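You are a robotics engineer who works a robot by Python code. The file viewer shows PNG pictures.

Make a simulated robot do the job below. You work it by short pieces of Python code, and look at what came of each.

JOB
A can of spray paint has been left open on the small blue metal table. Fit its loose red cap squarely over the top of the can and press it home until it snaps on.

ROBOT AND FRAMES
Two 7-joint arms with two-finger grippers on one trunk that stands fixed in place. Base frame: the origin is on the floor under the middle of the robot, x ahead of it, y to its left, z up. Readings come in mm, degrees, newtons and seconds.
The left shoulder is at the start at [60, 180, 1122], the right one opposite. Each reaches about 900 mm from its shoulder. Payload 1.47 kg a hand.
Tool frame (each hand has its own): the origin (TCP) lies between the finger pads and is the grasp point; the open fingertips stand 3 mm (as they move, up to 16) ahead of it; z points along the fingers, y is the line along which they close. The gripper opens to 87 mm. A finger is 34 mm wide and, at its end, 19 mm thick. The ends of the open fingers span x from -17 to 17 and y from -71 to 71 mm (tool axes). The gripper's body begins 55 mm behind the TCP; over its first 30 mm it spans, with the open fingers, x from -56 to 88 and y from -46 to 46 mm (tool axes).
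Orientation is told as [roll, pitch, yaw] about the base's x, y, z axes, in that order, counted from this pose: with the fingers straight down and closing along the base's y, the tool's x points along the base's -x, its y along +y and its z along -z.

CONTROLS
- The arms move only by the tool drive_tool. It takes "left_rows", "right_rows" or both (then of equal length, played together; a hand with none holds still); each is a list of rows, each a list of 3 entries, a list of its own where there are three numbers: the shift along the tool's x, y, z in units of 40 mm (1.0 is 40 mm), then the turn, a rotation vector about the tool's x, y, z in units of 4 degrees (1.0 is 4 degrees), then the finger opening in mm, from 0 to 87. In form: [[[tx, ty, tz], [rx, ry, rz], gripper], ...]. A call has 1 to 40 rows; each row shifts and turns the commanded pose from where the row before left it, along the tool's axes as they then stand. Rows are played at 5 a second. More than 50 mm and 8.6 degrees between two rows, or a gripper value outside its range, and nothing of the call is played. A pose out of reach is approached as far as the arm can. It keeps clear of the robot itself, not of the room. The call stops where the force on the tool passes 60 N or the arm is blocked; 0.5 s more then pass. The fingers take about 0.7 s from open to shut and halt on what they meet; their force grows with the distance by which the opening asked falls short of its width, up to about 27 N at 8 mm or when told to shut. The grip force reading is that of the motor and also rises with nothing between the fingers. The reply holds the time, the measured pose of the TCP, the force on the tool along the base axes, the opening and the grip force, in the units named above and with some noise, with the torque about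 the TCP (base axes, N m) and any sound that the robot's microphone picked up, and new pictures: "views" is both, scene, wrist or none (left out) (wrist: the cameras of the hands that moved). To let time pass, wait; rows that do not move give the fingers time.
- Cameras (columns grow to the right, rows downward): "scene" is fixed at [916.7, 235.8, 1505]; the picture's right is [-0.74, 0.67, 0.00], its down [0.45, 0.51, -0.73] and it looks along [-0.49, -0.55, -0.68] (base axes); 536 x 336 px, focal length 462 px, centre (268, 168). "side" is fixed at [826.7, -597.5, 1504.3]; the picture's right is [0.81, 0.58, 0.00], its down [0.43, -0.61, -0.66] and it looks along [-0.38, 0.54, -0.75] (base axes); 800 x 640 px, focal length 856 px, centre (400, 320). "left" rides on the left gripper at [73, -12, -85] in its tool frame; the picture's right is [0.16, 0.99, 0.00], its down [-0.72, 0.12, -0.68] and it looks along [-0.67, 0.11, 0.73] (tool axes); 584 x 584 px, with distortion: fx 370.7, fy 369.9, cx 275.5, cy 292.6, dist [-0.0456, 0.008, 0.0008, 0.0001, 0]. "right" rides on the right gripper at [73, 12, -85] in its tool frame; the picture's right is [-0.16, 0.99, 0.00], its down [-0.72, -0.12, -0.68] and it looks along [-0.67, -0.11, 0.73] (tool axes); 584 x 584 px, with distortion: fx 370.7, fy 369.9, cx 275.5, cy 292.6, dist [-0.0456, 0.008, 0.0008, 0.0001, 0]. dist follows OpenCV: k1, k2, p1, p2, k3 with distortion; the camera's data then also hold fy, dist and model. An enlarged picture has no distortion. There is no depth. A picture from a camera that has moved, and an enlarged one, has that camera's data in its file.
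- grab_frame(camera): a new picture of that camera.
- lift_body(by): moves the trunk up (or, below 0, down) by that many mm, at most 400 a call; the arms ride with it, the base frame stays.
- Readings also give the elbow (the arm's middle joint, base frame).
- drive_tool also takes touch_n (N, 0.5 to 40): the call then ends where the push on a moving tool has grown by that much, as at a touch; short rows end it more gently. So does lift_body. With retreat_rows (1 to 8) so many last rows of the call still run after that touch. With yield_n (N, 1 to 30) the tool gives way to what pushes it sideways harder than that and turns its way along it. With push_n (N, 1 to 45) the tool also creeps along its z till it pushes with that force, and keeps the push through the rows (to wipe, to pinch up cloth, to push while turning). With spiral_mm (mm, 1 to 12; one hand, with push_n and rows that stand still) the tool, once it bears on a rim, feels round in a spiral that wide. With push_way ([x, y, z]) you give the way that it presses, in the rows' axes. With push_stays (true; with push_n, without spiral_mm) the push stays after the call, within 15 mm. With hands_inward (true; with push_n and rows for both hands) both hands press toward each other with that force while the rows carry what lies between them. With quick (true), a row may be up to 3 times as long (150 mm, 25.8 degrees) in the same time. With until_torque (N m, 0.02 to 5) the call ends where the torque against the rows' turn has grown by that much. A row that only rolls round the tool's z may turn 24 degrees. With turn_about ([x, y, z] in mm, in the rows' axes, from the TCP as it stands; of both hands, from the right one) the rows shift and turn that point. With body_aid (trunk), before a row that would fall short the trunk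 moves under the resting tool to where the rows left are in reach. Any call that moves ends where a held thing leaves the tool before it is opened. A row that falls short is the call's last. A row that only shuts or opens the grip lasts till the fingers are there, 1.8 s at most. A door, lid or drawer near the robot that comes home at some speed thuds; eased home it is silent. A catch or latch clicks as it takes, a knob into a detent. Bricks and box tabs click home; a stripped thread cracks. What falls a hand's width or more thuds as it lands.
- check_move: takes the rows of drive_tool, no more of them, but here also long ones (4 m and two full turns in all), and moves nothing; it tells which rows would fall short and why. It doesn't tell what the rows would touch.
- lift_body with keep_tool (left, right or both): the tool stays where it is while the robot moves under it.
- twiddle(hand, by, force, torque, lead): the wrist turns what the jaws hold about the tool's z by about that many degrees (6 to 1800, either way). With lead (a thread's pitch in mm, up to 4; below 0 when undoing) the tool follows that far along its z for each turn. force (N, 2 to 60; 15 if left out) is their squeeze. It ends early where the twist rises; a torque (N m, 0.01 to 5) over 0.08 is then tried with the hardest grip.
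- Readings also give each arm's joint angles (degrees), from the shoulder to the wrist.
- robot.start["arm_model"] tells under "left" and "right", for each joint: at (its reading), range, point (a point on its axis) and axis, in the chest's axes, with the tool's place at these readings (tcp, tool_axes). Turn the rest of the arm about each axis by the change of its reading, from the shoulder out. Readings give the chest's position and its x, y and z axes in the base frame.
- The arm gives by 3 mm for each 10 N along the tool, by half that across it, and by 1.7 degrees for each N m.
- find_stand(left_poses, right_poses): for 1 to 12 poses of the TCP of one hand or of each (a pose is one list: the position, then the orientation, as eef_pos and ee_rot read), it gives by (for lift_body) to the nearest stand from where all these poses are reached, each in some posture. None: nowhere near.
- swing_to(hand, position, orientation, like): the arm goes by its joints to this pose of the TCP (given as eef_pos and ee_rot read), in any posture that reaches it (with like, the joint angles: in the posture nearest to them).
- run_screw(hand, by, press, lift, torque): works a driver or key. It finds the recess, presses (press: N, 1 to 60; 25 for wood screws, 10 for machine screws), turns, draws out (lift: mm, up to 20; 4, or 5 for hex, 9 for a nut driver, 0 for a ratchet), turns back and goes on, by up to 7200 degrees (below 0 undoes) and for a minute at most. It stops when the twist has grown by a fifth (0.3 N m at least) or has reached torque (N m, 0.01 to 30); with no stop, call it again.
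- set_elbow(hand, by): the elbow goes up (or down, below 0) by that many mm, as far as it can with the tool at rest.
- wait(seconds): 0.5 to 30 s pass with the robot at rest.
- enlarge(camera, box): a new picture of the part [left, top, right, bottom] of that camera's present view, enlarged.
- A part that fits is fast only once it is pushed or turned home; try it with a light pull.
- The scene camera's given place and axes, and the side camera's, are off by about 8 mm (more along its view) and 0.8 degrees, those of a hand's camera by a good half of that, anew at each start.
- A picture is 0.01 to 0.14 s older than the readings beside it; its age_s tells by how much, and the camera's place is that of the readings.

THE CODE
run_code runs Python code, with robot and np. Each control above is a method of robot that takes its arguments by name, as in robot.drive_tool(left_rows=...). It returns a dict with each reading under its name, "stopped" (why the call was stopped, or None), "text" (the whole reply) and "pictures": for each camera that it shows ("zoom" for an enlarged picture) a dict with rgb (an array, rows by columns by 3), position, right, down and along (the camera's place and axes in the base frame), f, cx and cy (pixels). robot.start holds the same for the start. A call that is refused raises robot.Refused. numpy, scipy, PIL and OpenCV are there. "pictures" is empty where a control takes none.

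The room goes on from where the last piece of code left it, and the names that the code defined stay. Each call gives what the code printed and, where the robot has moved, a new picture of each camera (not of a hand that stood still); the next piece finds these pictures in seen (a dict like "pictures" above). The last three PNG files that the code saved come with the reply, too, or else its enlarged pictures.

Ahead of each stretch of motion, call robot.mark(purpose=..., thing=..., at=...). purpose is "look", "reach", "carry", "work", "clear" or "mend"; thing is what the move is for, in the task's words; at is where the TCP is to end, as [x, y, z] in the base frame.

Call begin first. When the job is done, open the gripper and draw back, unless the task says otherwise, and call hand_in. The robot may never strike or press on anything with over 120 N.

Request:
begin()

```text
The code runs in /workdir/runs/start0.
time_s: 0.0
left_eef_pos: [544.0, 53.7, 1074.6]
left_ee_rot: [0.0, 0.0, 0.0]
left_wrist_force: [-0.1, -0.1, 0.0]
left_torque: [-0.01, 0.02, -0.01]
left_width: 86.9
left_grip_force: 0.1
left_joint angles: [-21.0, 33.4, -2.5, 97.0, -20.8, 58.1, 31.2]
left_elbow: [277.8, 199.9, 1419.6]
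right_eef_pos: [427.5, -354.5, 1093.9]
right_ee_rot: [0.0, -0.1, 0.0]
right_wrist_force: [-0.4, -0.3, -0.1]
right_torque: [-0.01, 0.01, 0.0]
right_width: 86.7
right_grip_force: 0.2
right_joint angles: [23.3, 6.1, 7.3, 115.4, -24.6, 55.3, -2.5]
right_elbow: [131.7, -327.2, 1448.7]
trunk travel left (down, up): [-121.0, 109.0]
chest position: [30.6, 1.0, 1122.2]
chest axes: [[1.0, 0.0, 0.0], [0.0, 1.0, 0.0], [0.0, 0.0, 1.0]]
at 0 s; pictures: scene, right, left, side
```

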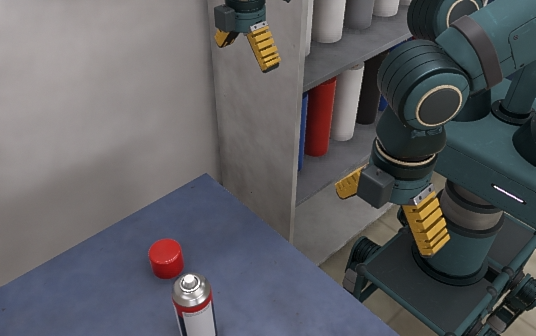

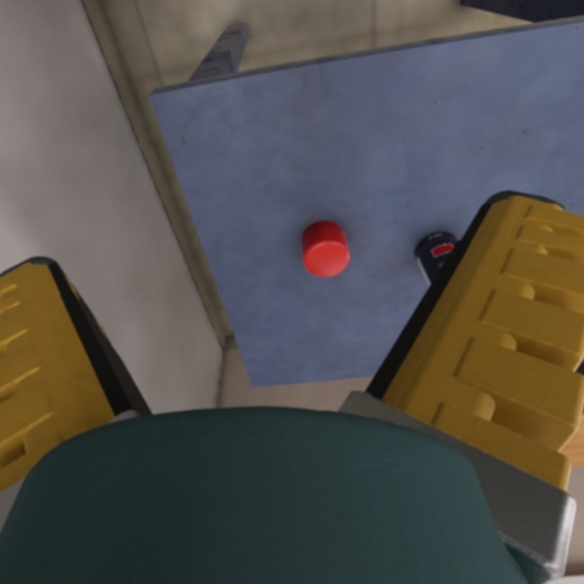

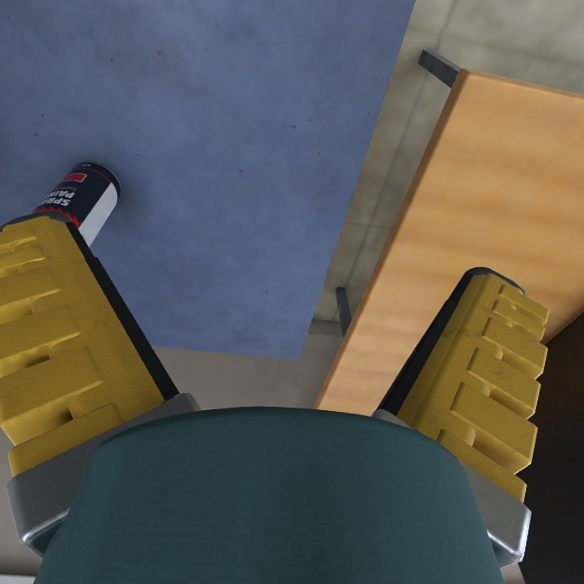

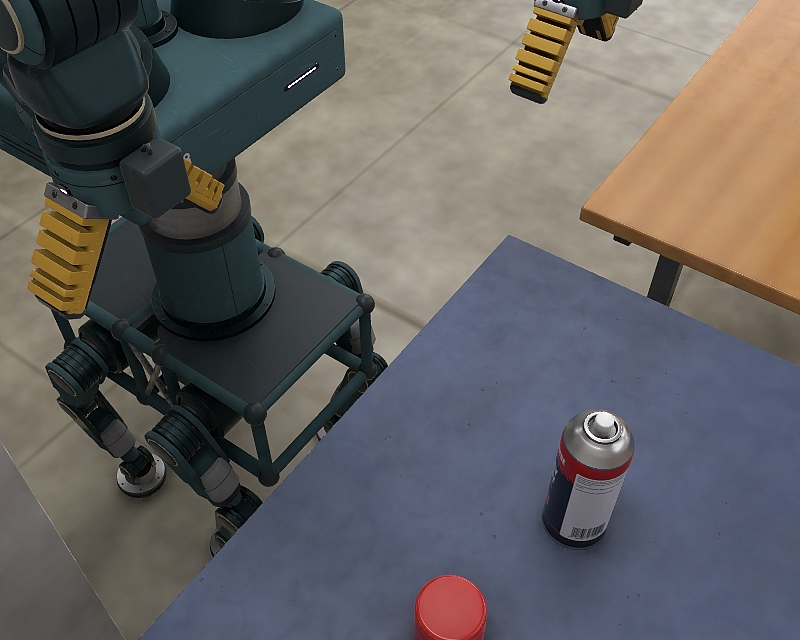

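```python
from PIL import Image
import cv2
S=robot.start
print(S.keys())
for k,p in S['pictures'].items():
    print(k,{kk:(vv if kk!='rgb' else vv.shape) for kk,vv in p.items()})
Z={}
Z['side_can']=robot.enlarge(camera='side',box=[510,395,670,555])['pictures']['zoom']
Z['side_cap']=robot.enlarge(camera='side',box=[390,540,510,640])['pictures']['zoom']
Z['scene']=robot.enlarge(camera='scene',box=[130,226,240,336])['pictures']['zoom']
for k,p in Z.items():
    print(k,{kk:(vv if kk!='rgb' else vv.shape) for kk,vv in p.items()})
```

```text
dict_keys(['stopped', 'text', 'time_s', 'left_eef_pos', 'left_ee_rot', 'left_wrist_force', 'left_torque', 'left_width', 'left_grip_force', 'left_joint angles', 'left_elbow', 'right_eef_pos', 'right_ee_rot', 'right_wrist_force', 'right_torque', 'right_width', 'right_grip_force', 'right_joint angles', 'right_elbow', 'trunk travel left (down, up)', 'chest position', 'chest axes', 'pictures', 'arm_model'])
scene {'position': array([ 916.7,  235.8, 1505. ]), 'right': array([-0.7445,  0.6676,  0.    ]), 'down': array([ 0.4541,  0.5064, -0.733 ]), 'along': array([-0.4894, -0.5457, -0.6802]), 'f': 461.6, 'cx': 268.0, 'cy': 168.0, 'age_s': 0.066, 'rgb': (336, 536, 3)}
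right {'position': array([ 352.4, -344.6, 1179.2]), 'right': array([0.1577, 0.9875, 0.0018]), 'down': array([ 0.7242, -0.1169,  0.6796]), 'along': array([ 0.6713, -0.1058, -0.7336]), 'f': 370.7, 'cx': 275.5, 'cy': 292.6, 'fy': 369.9, 'dist': array([-0.0456,  0.008 ,  0.0008,  0.0001,  0.    ]), 'model': 'radial', 'age_s': 0.018, 'rgb': (584, 584, 3)}
left {'position': array([ 469.5,   42.8, 1158.6]), 'right': array([-0.1588,  0.9873, -0.001 ]), 'down': array([0.7229, 0.1169, 0.681 ]), 'along': array([ 0.6725,  0.1074, -0.7322]), 'f': 370.7, 'cx': 275.5, 'cy': 292.6, 'fy': 369.9, 'dist': array([-0.0456,  0.008 ,  0.0008,  0.0001,  0.    ]), 'model': 'radial', 'age_s': 0.024, 'rgb': (584, 584, 3)}
side {'position': array([ 826.7, -597.5, 1504.3]), 'right': array([0.8149, 0.5795, 0.    ]), 'down': array([ 0.4336, -0.6097, -0.6635]), 'along': array([-0.3845,  0.5407, -0.7482]), 'f': 856.2, 'cx': 400.0, 'cy': 320.0, 'age_s': 0.071, 'rgb': (640, 800, 3)}
side_can {'position': array([ 826.7, -597.5, 1504.3]), 'right': array([0.8149, 0.5795, 0.    ]), 'down': array([ 0.4336, -0.6097, -0.6635]), 'along': array([-0.3845,  0.5407, -0.7482]), 'f': 3424.7, 'cx': -360.0, 'cy': -300.0, 'age_s': 0.071, 'rgb': (640, 800, 3)}
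side_cap {'position': array([ 826.7, -597.5, 1504.3]), 'right': array([0.8149, 0.5795, 0.    ]), 'down': array([ 0.4336, -0.6097, -0.6635]), 'along': array([-0.3845,  0.5407, -0.7482]), 'f': 5479.5, 'cx': 80.0, 'cy': -1408.0, 'age_s': 0.071, 'rgb': (640, 800, 3)}
scene {'position': array([ 916.7,  235.8, 1505. ]), 'right': array([-0.7445,  0.6676,  0.    ]), 'down': array([ 0.4541,  0.5064, -0.733 ]), 'along': array([-0.4894, -0.5457, -0.6802]), 'f': 1409.9, 'cx': 521.5, 'cy': -177.2, 'age_s': 0.066, 'rgb': (336, 536, 3)}
at 0 s; pictures: 002_zoom.png, 003_zoom.png, 004_zoom.png
```

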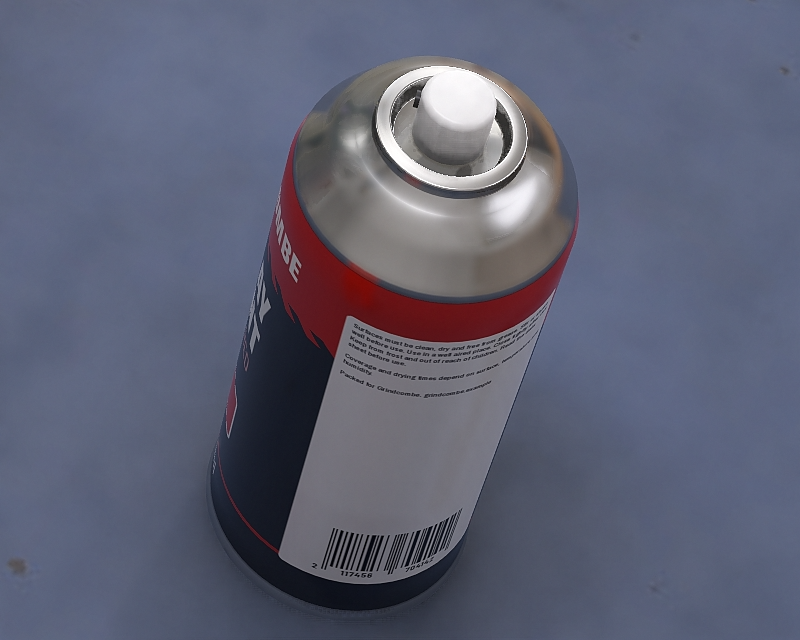

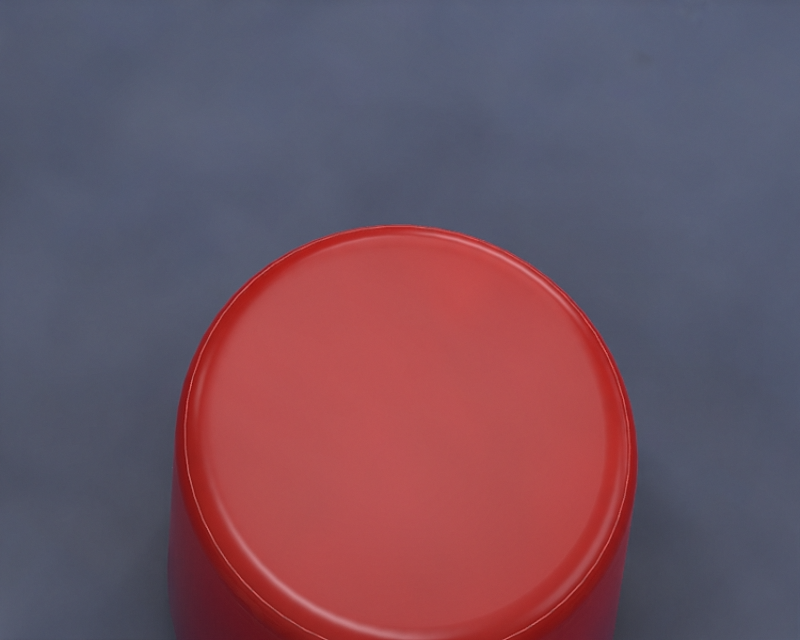

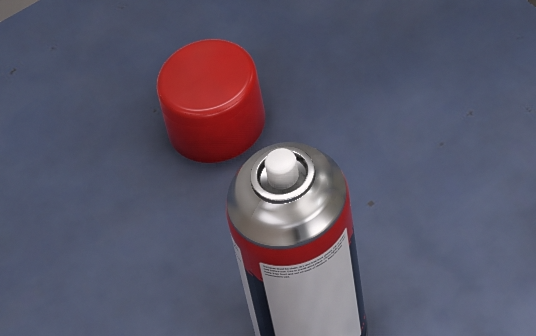

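```python
Z['scene_cap']=robot.enlarge(camera='scene',box=[122,230,212,286])['pictures']['zoom']
Z['scene_can']=robot.enlarge(camera='scene',box=[146,265,236,321])['pictures']['zoom']
Z['r_cap']=robot.enlarge(camera='right',box=[275,200,375,300])['pictures']['zoom']
Z['r_can']=robot.enlarge(camera='right',box=[390,205,490,305])['pictures']['zoom']
Z['l_can']=robot.enlarge(camera='left',box=[15,140,135,260])['pictures']['zoom']
def ray(p,u,v):
    if 'dist' in p and p['dist'] is not None:
        K=np.array([[p['f'],0,p['cx']],[0,p.get('fy',p['f']),p['cy']],[0,0,1]])
        x,y=cv2.undistortPoints(np.array([[[u,v]]],float),K,np.array(p['dist']))[0,0]
    else:
        x=(u-p['cx'])/p['f'];y=(v-p['cy'])/p.get('fy',p['f'])
    d=p['along']+x*p['right']+y*p['down']
    return np.array(p['position'],float),d/np.linalg.norm(d)
def proj(p,P):
    P=np.atleast_2d(P)-p['position']
    c=np.stack([P@p['right'],P@p['down'],P@p['along']],1)
    if 'dist' in p and p['dist'] is not None:
        K=np.array([[p['f'],0,p['cx']],[0,p.get('fy',p['f']),p['cy']],[0,0,1]])
        return cv2.projectPoints(c,np.zeros(3),np.zeros(3),K,np.array(p['dist']))[0][:,0]
    return np.stack([p['cx']+p['f']*c[:,0]/c[:,2],p['cy']+p.get('fy',p['f'])*c[:,1]/c[:,2]],1)
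def tri(rs):
    A=np.zeros((3,3));b=np.zeros(3)
    for o,d in rs:
        M=np.eye(3)-np.outer(d,d);A+=M;b+=M@o
    X=np.linalg.solve(A,b)
    return X,[np.linalg.norm(np.cross(X-o,d)) for o,d in rs]
def onz(r,z):
    o,d=r;return o+d*(z-o[2])/d[2]
P=S['pictures']
print('nozzle',tri([ray(Z['side_can'],459,94),ray(Z['scene'],281,159)]))
print('captop',tri([ray(Z['side_cap'],409,437),ray(Z['scene'],206,75),ray(P['right'],326,258)]))
print('corner',tri([ray(P['scene'],207,173),ray(P['right'],151,95)]))
Image.fromarray(np.vstack([Z['scene_cap']['rgb'],Z['scene_can']['rgb']])).save('a.png')
Image.fromarray(np.hstack([Z['r_cap']['rgb'],Z['r_can']['rgb']])).save('b.png')
Image.fromarray(Z['l_can']['rgb']).save('c.png')
```

```text
nozzle (array([ 729.34122162, -148.92526875,  895.04252501]), [np.float64(5.848010024035311), np.float64(5.848010024035609)])
captop (array([ 686.65090296, -319.72773742,  758.09492146]), [np.float64(7.925794906731679), np.float64(7.625605428550846), np.float64(4.8942230535829525)])
corner (array([ 453.58718873, -516.95991638,  679.9837477 ]), [np.float64(0.6274038369903766), np.float64(0.6274038369903702)])
at 0 s; pictures: a.png, b.png, c.png
```

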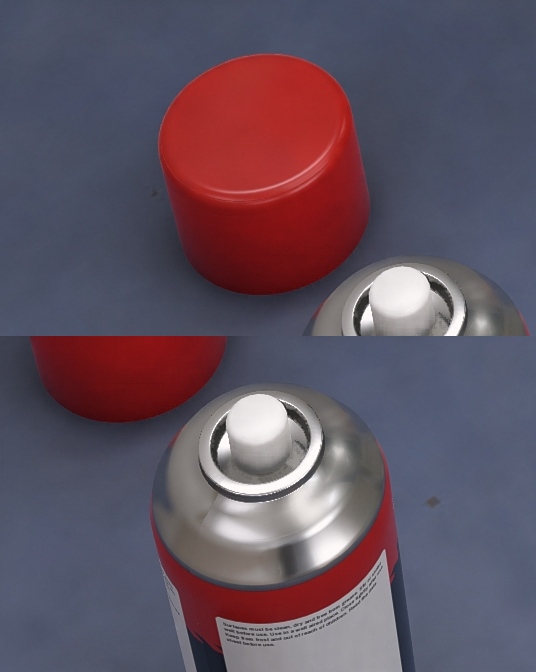

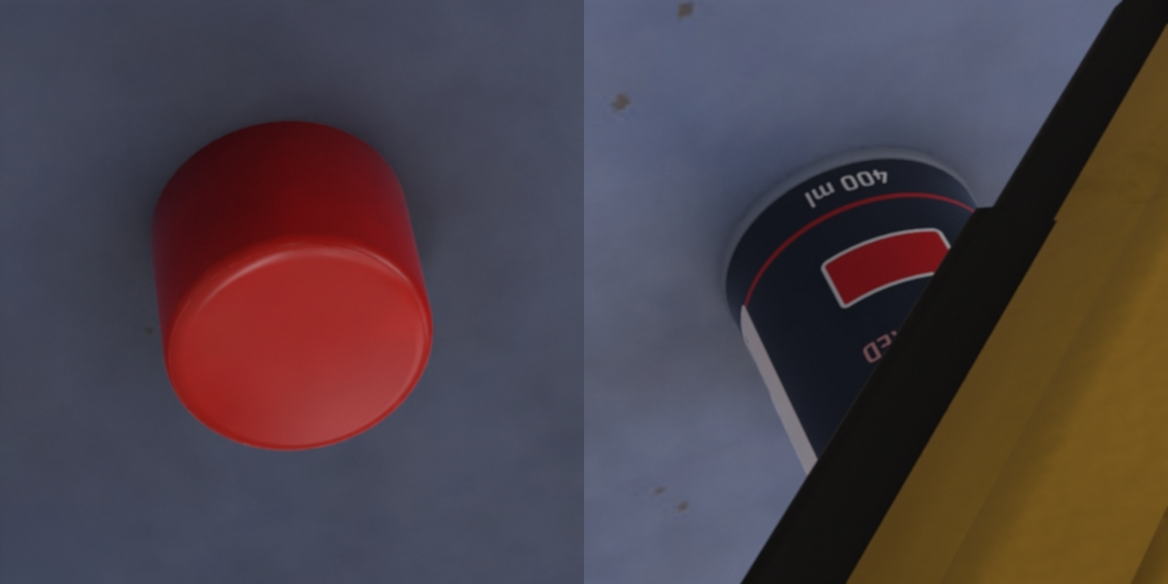

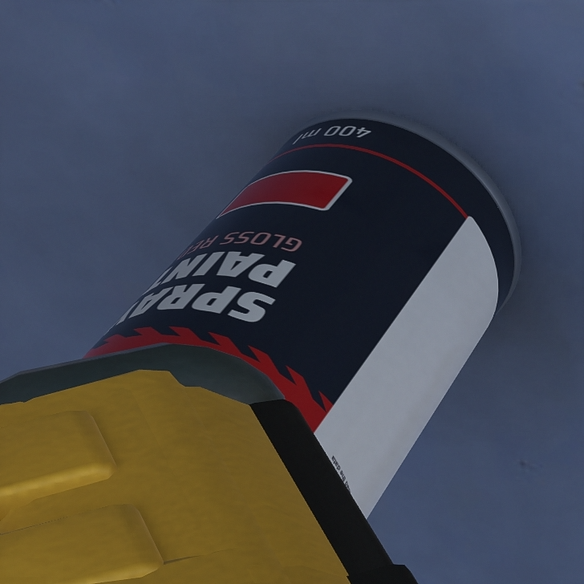

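```python
Z['T_side']=robot.enlarge(camera='side',box=[300,240,800,640])['pictures']['zoom']
Z['T_side2']=robot.enlarge(camera='side',box=[130,340,505,640])['pictures']['zoom']
Z['T_scene']=robot.enlarge(camera='scene',box=[100,166,371,336])['pictures']['zoom']
Z['T_right']=robot.enlarge(camera='right',box=[140,0,584,444])['pictures']['zoom']
Z['T_left']=robot.enlarge(camera='left',box=[0,0,420,420])['pictures']['zoom']
def enh(rgb):
    g=rgb.astype(np.float32)
    b=cv2.GaussianBlur(g,(0,0),12)
    return np.clip(128+(cv2.GaussianBlur(g,(0,0),0.7)/(b+3)-1)*600+20,0,255).astype(np.uint8)
Image.fromarray(np.hstack([enh(Z['T_side']['rgb']),enh(Z['T_side2']['rgb'])])).save('a.png')
Image.fromarray(np.hstack([enh(Z['T_right']['rgb']),enh(Z['T_left']['rgb'])])).save('b.png')
Image.fromarray(enh(Z['T_scene']['rgb'])).save('c.png')
```

```text
at 0 s; pictures: a.png, b.png, c.png
```

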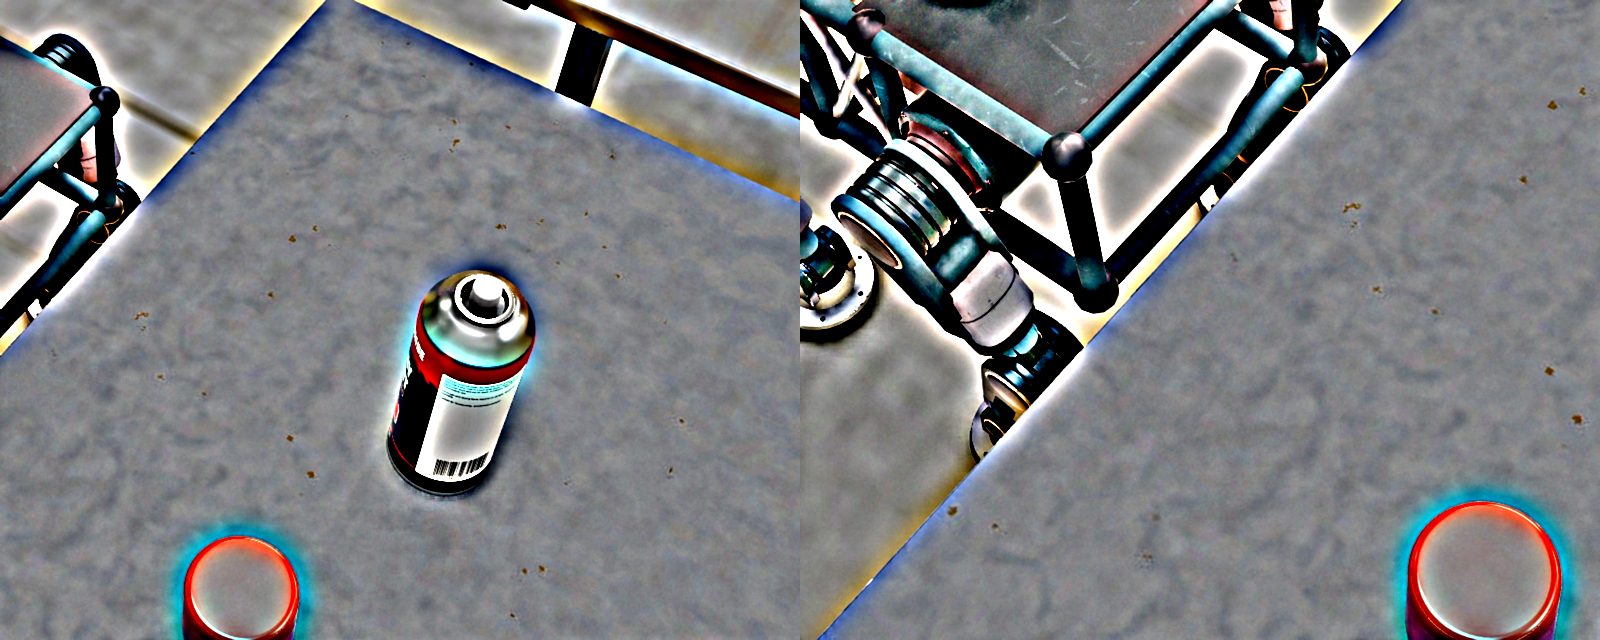

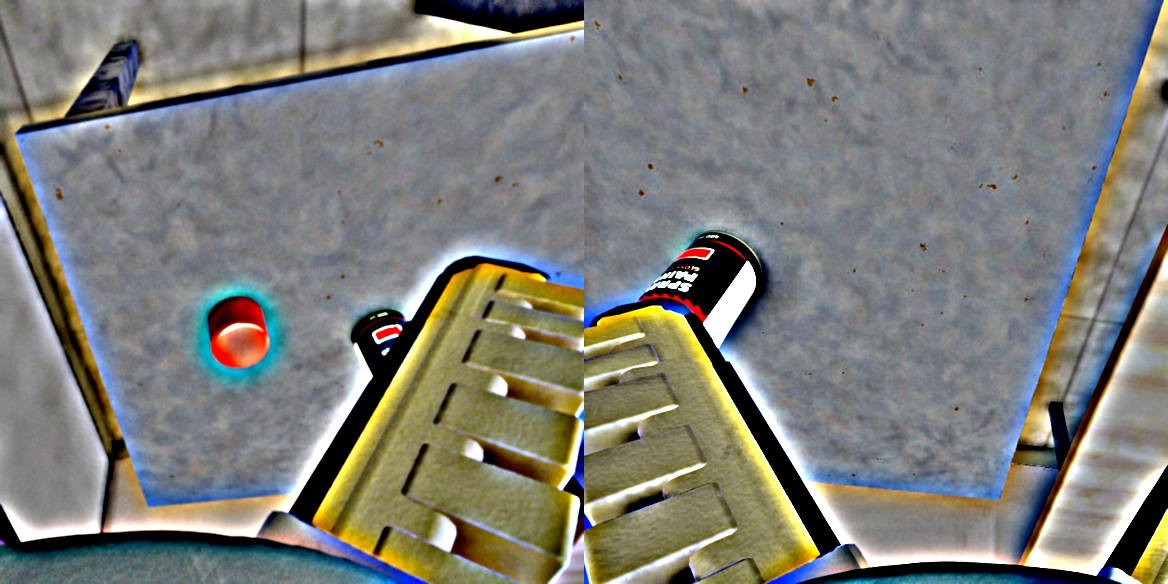

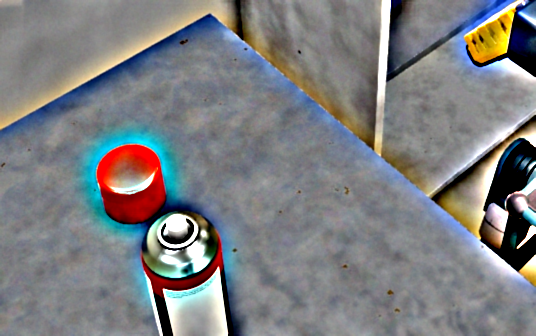

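```python
from scipy.optimize import least_squares
from scipy.spatial.transform import Rotation as Rot
def refine(p,u,v,r=4):
    g=p['rgb'].astype(np.float32)[...,2]
    b=cv2.medianBlur(p['rgb'][...,2].copy(),15).astype(np.float32)
    d=np.clip(b-cv2.GaussianBlur(g,(0,0),0.7),0,None)
    u0,v0=int(round(u)),int(round(v))
    w=d[v0-r:v0+r+1,u0-r:u0+r+1].copy(); w=np.clip(w-0.35*w.max(),0,None)
    yy,xx=np.mgrid[v0-r:v0+r+1,u0-r:u0+r+1]
    return (w*xx).sum()/w.sum()+0.5,(w*yy).sum()/w.sum()+0.5
obs=[]
def add(cam,p,d,ref=True):
    for k,(u,v) in d.items():
        if ref: u,v=refine(p,u,v)
        obs.append((cam,p,k,u,v))
add('side',Z['T_side'],dict(A=(290,438),B=(311,475),C=(271,295),D=(292,239),E=(316,228),F=(143,316),G=(161,377),H=(501,227),J=(456,143)))
add('side',Z['T_side2'],dict(O=(153,511)))
add('right',Z['T_right'],dict(A=(342,276),B=(328,297),C=(439,201),D=(498,179),E=(515,185),F=(378,144),G=(339,192),N=(59,194),O=(107,127)))
add('left',Z['T_left'],dict(A=(66,167),B=(57,193),C=(161,89),D=(227,82),E=(250,99),G=(36,77),H=(339,246),J=(409,185)))
add('scene',Z['T_scene'],dict(A=(235,250),C=(344,266),D=(390,293),E=(397,310),F=(346,190),G=(299,191),N=(184,42),O=(245,48)))
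for k in sorted(set(o[2] for o in obs)):
    print(k,[(o[0],np.round(onz(ray(o[1],o[3],o[4]),700)[:2])) for o in obs if o[2]==k])
for k in ['T_right','T_left']: print({kk:vv for kk,vv in Z[k].items() if kk!='rgb'})
```

```text
A [('side', array([ 640., -188.])), ('right', array([ 650., -196.])), ('left', array([ 649., -210.])), ('scene', array([ 653., -204.]))]
B [('side', array([ 664., -202.])), ('right', array([ 675., -211.])), ('left', array([ 674., -224.]))]
C [('side', array([ 569., -100.])), ('right', array([ 577., -105.])), ('left', array([ 577., -120.])), ('scene', array([ 583., -117.]))]
D [('side', array([556., -49.])), ('right', array([563., -53.])), ('left', array([564., -69.])), ('scene', array([570., -67.]))]
E [('side', array([564., -31.])), ('right', array([572., -34.])), ('left', array([572., -50.])), ('scene', array([578., -49.]))]
F [('side', array([ 505., -165.])), ('right', array([ 511., -174.])), ('scene', array([ 521., -182.]))]
G [('side', array([ 544., -199.])), ('right', array([ 551., -208.])), ('left', array([ 584., -215.])), ('scene', array([ 559., -215.]))]
H [('side', array([674.,  50.])), ('left', array([684.,  32.]))]
J [('side', array([609., 105.])), ('left', array([618.,  88.]))]
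N [('right', array([ 509., -489.])), ('scene', array([ 522., -481.]))]
O [('side', array([ 453., -410.])), ('right', array([ 456., -425.])), ('scene', array([ 471., -420.]))]
{'position': array([ 352.4, -344.6, 1179.2]), 'right': array([0.1577, 0.9875, 0.0018]), 'down': array([ 0.7242, -0.1169,  0.6796]), 'along': array([ 0.6713, -0.1058, -0.7336]), 'f': 464.3, 'cx': 176.1, 'cy': 387.4, 'age_s': 0.018}
{'position': array([ 469.5,   42.8, 1158.6]), 'right': array([-0.1588,  0.9873, -0.001 ]), 'down': array([0.7229, 0.1169, 0.681 ]), 'along': array([ 0.6725,  0.1074, -0.7322]), 'f': 492.9, 'cx': 384.8, 'cy': 409.6, 'age_s': 0.024}
at 0 s; pictures: none, as the robot has not moved
```

```python
obs=[o for o in obs if not(o[0]=='left' and o[2]=='G')]
add('side',Z['side_can'],dict(noz=(459,94),ring=(451,127)),False)
add('scene',Z['scene_can'],dict(noz=(257,419-336),ring=(261,440-336)),False)
add('side',Z['side_cap'],dict(cap=(409,434)),False)
add('scene',Z['scene_cap'],dict(cap=(255,126)),False)
add('right',Z['r_cap'],dict(cap=(298,348)),False)
def corr(p,c):
    # c: 3 shift (camera axes), 3 rotvec deg (camera axes)
    R=np.stack([p['right'],p['down'],p['along']],1)
    R2=R@Rot.from_rotvec(np.radians(c[3:])).as_matrix()
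    q=dict(p);q['position']=p['position']+R@c[:3];q['right'],q['down'],q['along']=R2.T
    return q
cams=['side','scene','right','left']
def bundle(obs,verbose=True):
    names=sorted(set(o[2] for o in obs))
    x0=[np.zeros(24),[700]]
    for k in names:
        rs=[ray(o[1],o[3],o[4]) for o in obs if o[2]==k]
        x0.append(tri(rs)[0] if len(k)>1 else onz(rs[0],700))
    x0=np.concatenate(x0)
    def res(x):
        C={c:x[6*i:6*i+6] for i,c in enumerate(cams)}
        X={k:x[25+3*i:28+3*i] for i,k in enumerate(names)}
        r=[]
        for cam,p,k,u,v in obs:
            sig=max(0.7,p['f']*0.0007)
            r+=list((proj(corr(p,C[cam]),X[k])[0]-[u,v])/sig)
        for k in names:
            if len(k)==1: r.append((X[k][2]-x[24])/0.1)
        for c in cams:
            s=1 if c in('side','scene') else 0.55
            r+=list(C[c]/(s*np.array([5,5,8,.5,.5,.5])))
        return np.array(r)
    sol=least_squares(res,x0)
    x=sol.x;sd=np.sqrt(np.diag(np.linalg.inv(sol.jac.T@sol.jac)))
    C={c:x[6*i:6*i+6] for i,c in enumerate(cams)}
    X={k:x[25+3*i:28+3*i] for i,k in enumerate(names)}
    if verbose:
        print('cost',sol.cost,'n',len(sol.fun),'table',x[24],sd[24])
        for c in cams: print(c,np.round(C[c],2))
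        for i,k in enumerate(names):
            if len(k)>1: print(k,np.round(X[k],1),np.round(sd[25+3*i:28+3*i],1))
        for i,o in enumerate(obs):
            if np.abs(sol.fun[2*i:2*i+2]).max()>2: print('out',o[0],o[2],np.round(sol.fun[2*i:2*i+2],1))
    return C,X,x[24]
C,X,zt=bundle(obs)
def circ(c,r,n=90):
    t=np.linspace(0,2*np.pi,n);return np.array(c)+np.stack([r*np.cos(t),r*np.sin(t),0*t],1)
def overlay(p,cam,circles):
    im=p['rgb'].copy();q=corr(p,C[cam])
    for c,r in circles:
        for u,v in proj(q,circ(c,r)):
            if abs(u)<5000 and abs(v)<5000: cv2.circle(im,(int(u),int(v)),1,(0,255,0),-1)
    return im
cp=X['cap'];cn=X['ring']
cs=[(cp-[0,0,2],32.5),([cp[0],cp[1],zt],33),(cn,16),([cn[0],cn[1],zt],33),(cn-[0,0,22],33)]
Image.fromarray(np.hstack([overlay(Z['side_can'],'side',cs),overlay(Z['side_cap'],'side',cs)])).save('a.png')
Image.fromarray(np.hstack([overlay(Z['scene_can'],'scene',cs),overlay(Z['scene_cap'],'scene',cs)])).save('b.png')
Image.fromarray(np.hstack([overlay(Z['r_cap'],'right',cs),overlay(Z['l_can'],'left',cs)])).save('c.png')
```

```text
cost 7.017826725497048 n 117 table 718.0554379554109 4.359196141685706
side [-4.25  2.12 -5.49  0.05 -0.09  0.09]
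scene [ 3.95 -2.58 -4.5   0.86  0.33 -0.1 ]
right [ 1.76  0.26  6.56 -0.09  0.02 -0.07]
left [-0.53 -0.09 -2.67  0.02 -0.1  -0.  ]
cap [ 679.9 -322.9  767.7] [2.9 2.4 4. ]
noz [ 721.7 -153.7  896.7] [2.9 2.1 3.3]
ring [ 721.8 -154.5  885.9] [2.9 2.1 3.3]
at 0 s; pictures: a.png, b.png, c.png
```

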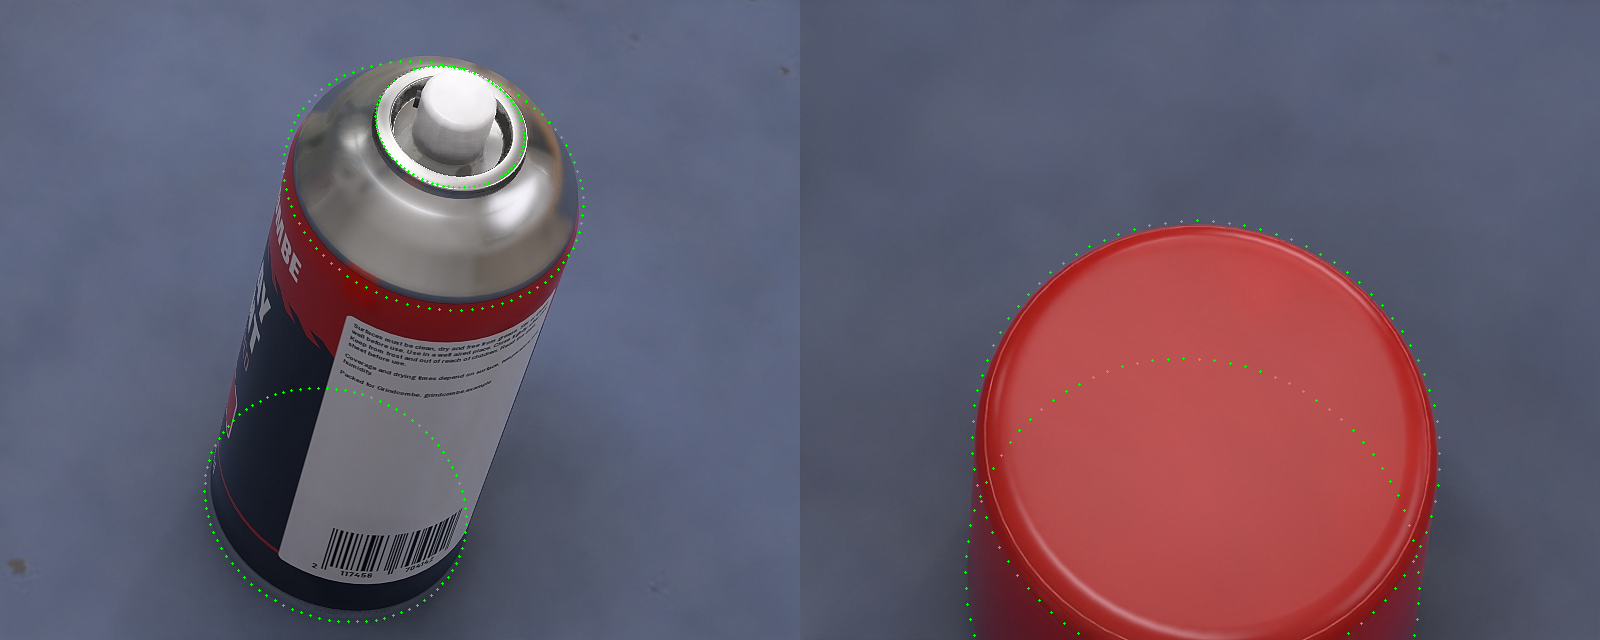

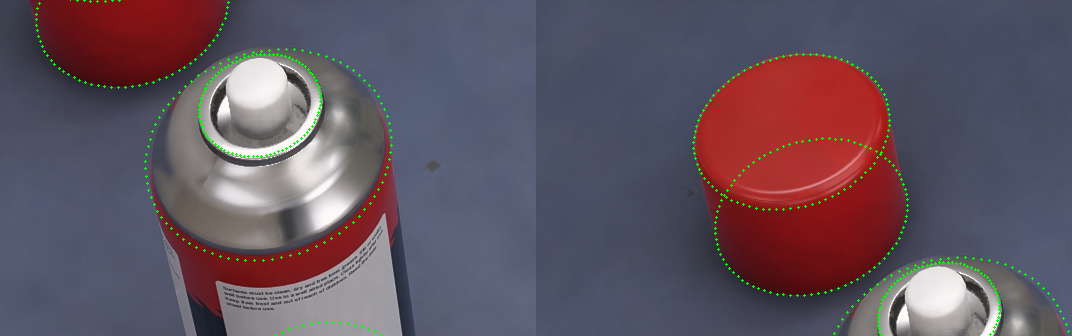

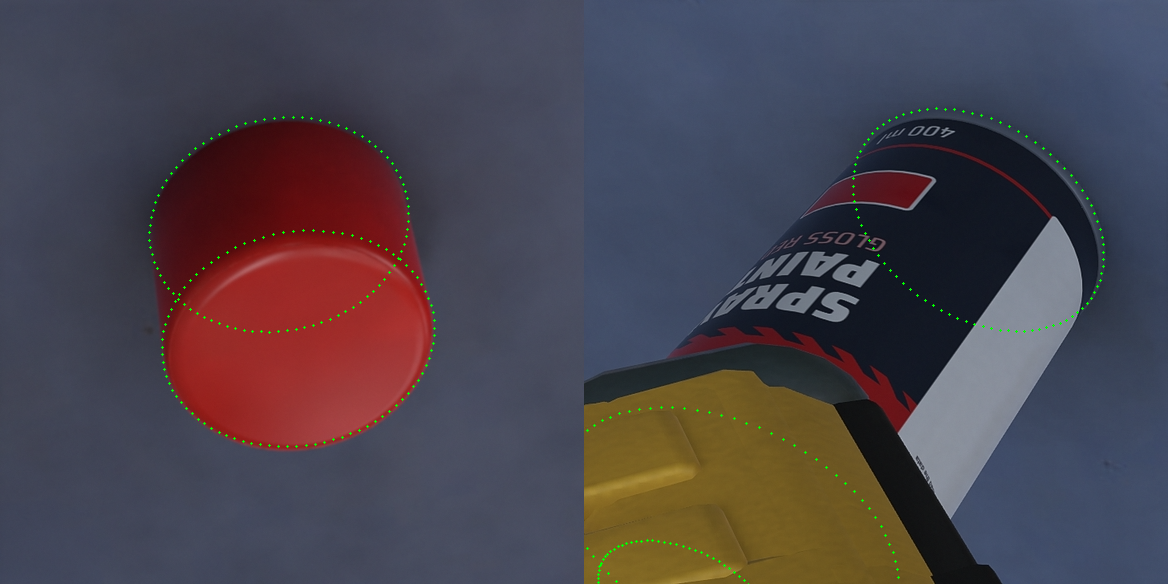

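```python
R0=np.diag([-1.,1,-1])
def Rtool(rpy): return Rot.from_euler('xyz',rpy,degrees=True).as_matrix()@R0
def rows_for(p0,rpy0,pts,rpys,grips):
    rows=[];p=np.array(p0,float);R=Rtool(rpy0)
    for q,e,g in zip(pts,rpys,grips):
        R2=Rtool(e)
        rows.append([list(map(float,R.T@(np.array(q)-p)/40)),list(map(float,np.degrees(Rot.from_matrix(R.T@R2).as_rotvec())/4)),float(g)])
        p=np.array(q,float);R=R2
    return rows
def ease(n):
    t=np.arange(1,n+1)/n;return t*t*(3-2*t)
def bez(ctrl,s):
    c=np.array(ctrl,float);tt=np.linspace(0,1,400)
    from scipy.special import comb
    n=len(c)-1
    B=sum(comb(n,i)*((1-tt)**(n-i)*tt**i)[:,None]*c[i] for i in range(n+1))
    L=np.r_[0,np.cumsum(np.linalg.norm(np.diff(B,axis=0),axis=1))];L/=L[-1]
    return np.stack([np.interp(s,L,B[:,k]) for k in range(3)],1)
p0=S['right_eef_pos'];e0=S['right_ee_rot']
pts=[[680,-323,830],[680,-323,742],[680,-323,940],[722,-154,940],[722,-154,880],[722,-154,1000]]
print(robot.check_move(right_rows=rows_for(p0,e0,pts,[[0,0,0]]*6,[87]*6))['text'])
print(robot.find_stand(right_poses=[p+[0,0,0] for p in pts])['text'])
print(S['arm_model']['right'])
```

```text
every row is in reach
by: 0.0
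{'at': [23.3, 6.14, 7.3, 115.39, -24.58, 55.31, -2.52], 'range': [[-129.0, 129.0], [-84.0, 118.0], [-147.0, 147.0], [2.0, 147.0], [-164.0, 164.0], [-115.0, 115.0], [-172.0, 172.0]], 'point': [[30.0, -122.9, -155.6], [30.0, -179.7, 0.0], [40.7, -221.3, 100.4], [101.7, -326.5, 327.4], [208.7, -346.8, 294.3], [396.4, -355.0, 164.3], [396.4, -355.0, 94.3]], 'axis': [[0.0, 0.3429, -0.9394], [0.3955, 0.8628, 0.3149], [0.0983, -0.3807, 0.9195], [0.2763, 0.898, 0.3423], [0.8215, -0.0358, -0.5691], [0.0438, 0.999, 0.0002], [0.0001, 0.0002, -1.0]], 'slides': [False, False, False, False, False, False, False], 'tcp': [396.4, -355.0, -28.1], 'tool_axes': [[-1.0, -0.0002, -0.0001], [-0.0002, 1.0, 0.0002], [0.0001, 0.0002, -1.0]]}
at 0 s; pictures: scene, side
```

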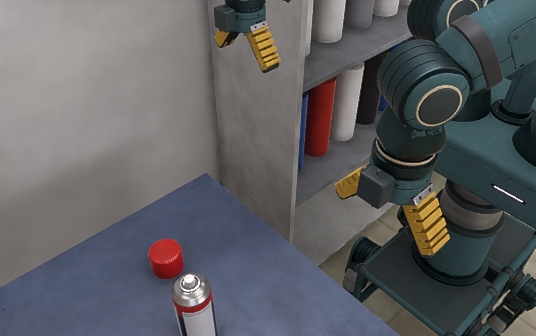

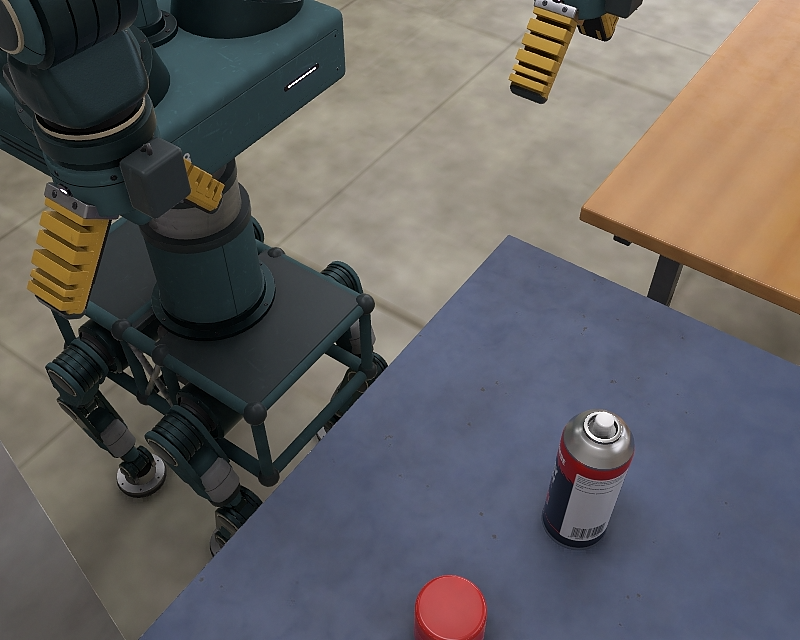

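```python
robot.mark(purpose='reach',thing='red cap',at=[680,-323,742])
n=15
pts=bez([p0,[600,-330,1020],[680,-323,930],[680,-323,815]],ease(n))
rows=rows_for(p0,e0,pts,[[0,0,0]]*n,[87]*n)
print(max(np.linalg.norm(r[0])*40 for r in rows))
r1=robot.drive_tool(right_rows=rows,views='both')
print(r1['text'])
```

```text
40.083318372986845
time_s: 3.4
left_eef_pos: [544.1, 53.7, 1074.6]
left_ee_rot: [0.0, 0.0, 0.0]
left_wrist_force: [-1.0, -0.4, -0.6]
left_torque: [0.0, -0.01, 0.04]
left_width: 86.9
left_grip_force: 0.0
left_joint angles: [-21.0, 33.4, -2.5, 97.0, -20.8, 58.1, 31.2]
left_elbow: [277.8, 199.9, 1419.6]
right_eef_pos: [676.8, -322.8, 814.7]
right_ee_rot: [0.0, -0.1, 0.0]
right_wrist_force: [-0.6, 1.1, 0.6]
right_torque: [0.04, -0.02, 0.01]
right_width: 86.7
right_grip_force: 0.1
right_joint angles: [17.7, 66.6, 3.9, 60.0, -29.6, 51.5, 1.9]
right_elbow: [394.9, -314.3, 1191.4]
right joints allow a turn about the tool's z of: [200.0, -190.0]
trunk travel left (down, up): [-121.0, 109.0]
chest position: [30.6, 1.0, 1122.2]
chest axes: [[1.0, 0.0, -0.0001], [0.0, 1.0, 0.0], [0.0001, 0.0, 1.0]]
at 3 s; pictures: scene, right, side
```

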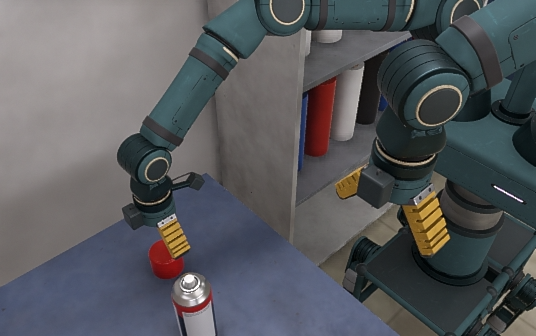

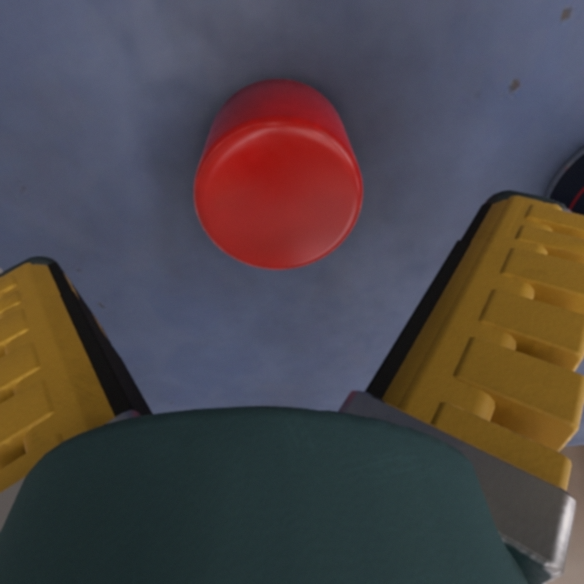

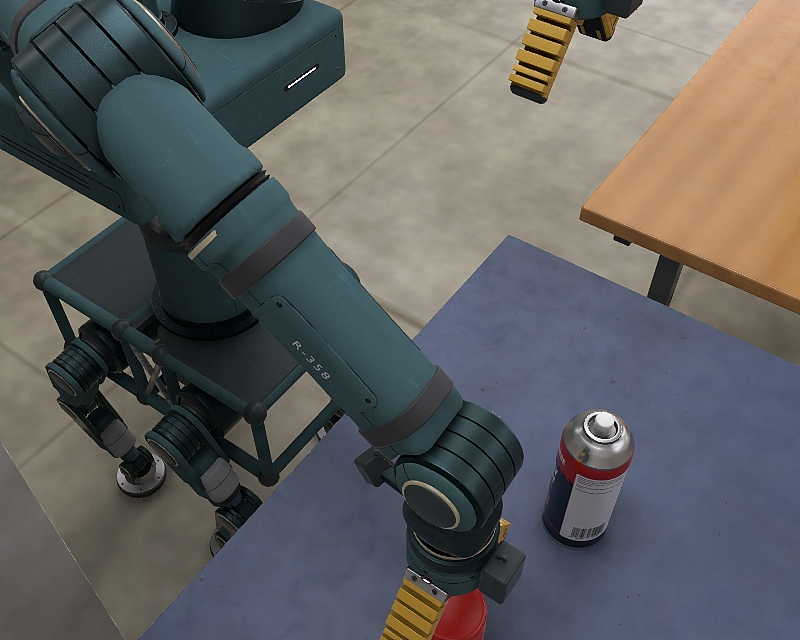

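```python
Z['r1']=seen['right']
e=robot.enlarge(camera='right',box=[165,60,395,290]);Z['r1_cap']=e['pictures']['zoom'];print(e['text'])
print({kk:vv for kk,vv in Z['r1'].items() if kk!='rgb'})
print({kk:vv for kk,vv in Z['r1_cap'].items() if kk!='rgb'})
Z['scene1']=robot.enlarge(camera='scene',box=[90,180,260,286])['pictures']['zoom']
obs1=list(obs)
add('right',Z['r1'],dict(A=(566,13),B=(515,86)))
C,X,zt=bundle(obs)
cp=X['cap'];cn=X['ring']
cs=[(cp-[0,0,2],32),([cp[0],cp[1],zt],32.3)]
Image.fromarray(overlay(Z['r1_cap'],'right',cs)).save('a.png')
Image.fromarray(Z['scene1']['rgb']).save('b.png')
```

```text
2.47 times; it has an f, cx and cy of its own
{'position': array([ 602.7, -312.7,  898.8]), 'right': array([1.585e-01, 9.873e-01, 4.000e-04]), 'down': array([ 0.7241, -0.1165,  0.6797]), 'along': array([ 0.6712, -0.1074, -0.7334]), 'f': 370.7, 'cx': 275.5, 'cy': 292.6, 'fy': 369.9, 'dist': array([-0.0456,  0.008 ,  0.0008,  0.0001,  0.    ]), 'model': 'radial', 'age_s': 0.035}
{'position': array([ 602.7, -312.7,  898.8]), 'right': array([1.585e-01, 9.873e-01, 4.000e-04]), 'down': array([ 0.7241, -0.1165,  0.6797]), 'along': array([ 0.6712, -0.1074, -0.7334]), 'f': 917.0, 'cx': 280.5, 'cy': 590.3, 'age_s': 0.035}
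cost 7.693346871997302 n 121 table 720.6453445793641 3.1724469166916087
side [-4.42  1.54 -1.86  0.11 -0.11  0.09]
scene [ 4.42 -3.24 -0.95  0.88  0.35 -0.14]
right [ 2.32  1.04  7.23  0.02  0.1  -0.05]
left [-1.01 -0.25 -3.07  0.04 -0.12 -0.02]
cap [ 678.3 -321.8  769.8] [2.4 2.  3.1]
noz [ 720.  -153.5  898.1] [2.3 2.  2.8]
ring [ 720.1 -154.3  887.3] [2.3 2.  2.8]
at 3 s; pictures: a.png, b.png
```

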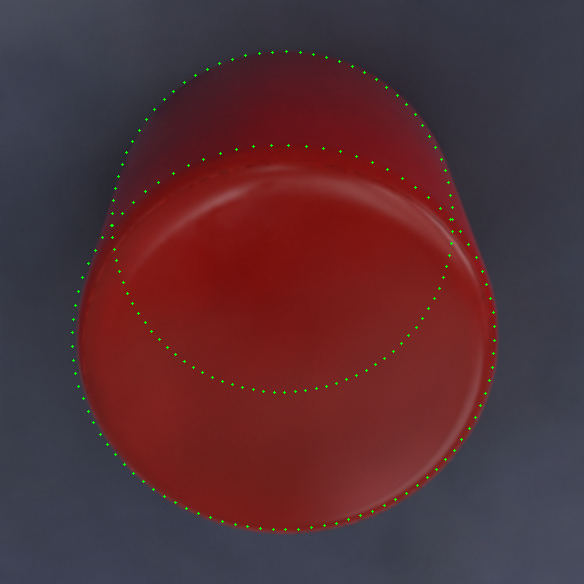

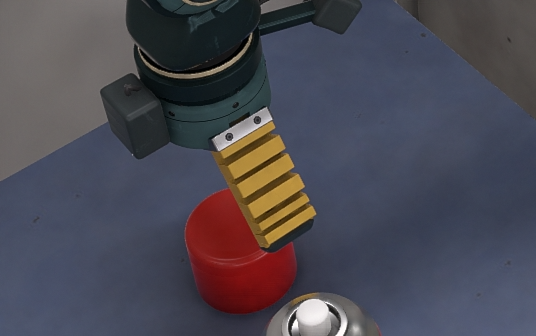

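```python
Z['sd_r']=robot.enlarge(camera='side',box=[370,540,495,640])['pictures']['zoom']
Z['sd_l']=robot.enlarge(camera='side',box=[490,0,630,112])['pictures']['zoom']
Z['sc_r']=robot.enlarge(camera='scene',box=[125,205,215,261])['pictures']['zoom']
Z['sc_l']=robot.enlarge(camera='scene',box=[360,175,500,263])['pictures']['zoom']
Image.fromarray(np.hstack([Z['sd_r']['rgb'],Z['sd_l']['rgb']])).save('a.png')
Image.fromarray(np.hstack([Z['sc_r']['rgb'],Z['sc_l']['rgb']])).save('b.png')
Image.fromarray(np.hstack([cv2.resize(P['side']['rgb'][160:240,30:110],None,fx=8,fy=8,interpolation=cv2.INTER_CUBIC),cv2.resize(P['scene']['rgb'][0:80,210:290],None,fx=8,fy=8,interpolation=cv2.INTER_CUBIC)])).save('c.png')
```

```text
at 3 s; pictures: a.png, b.png, c.png
```

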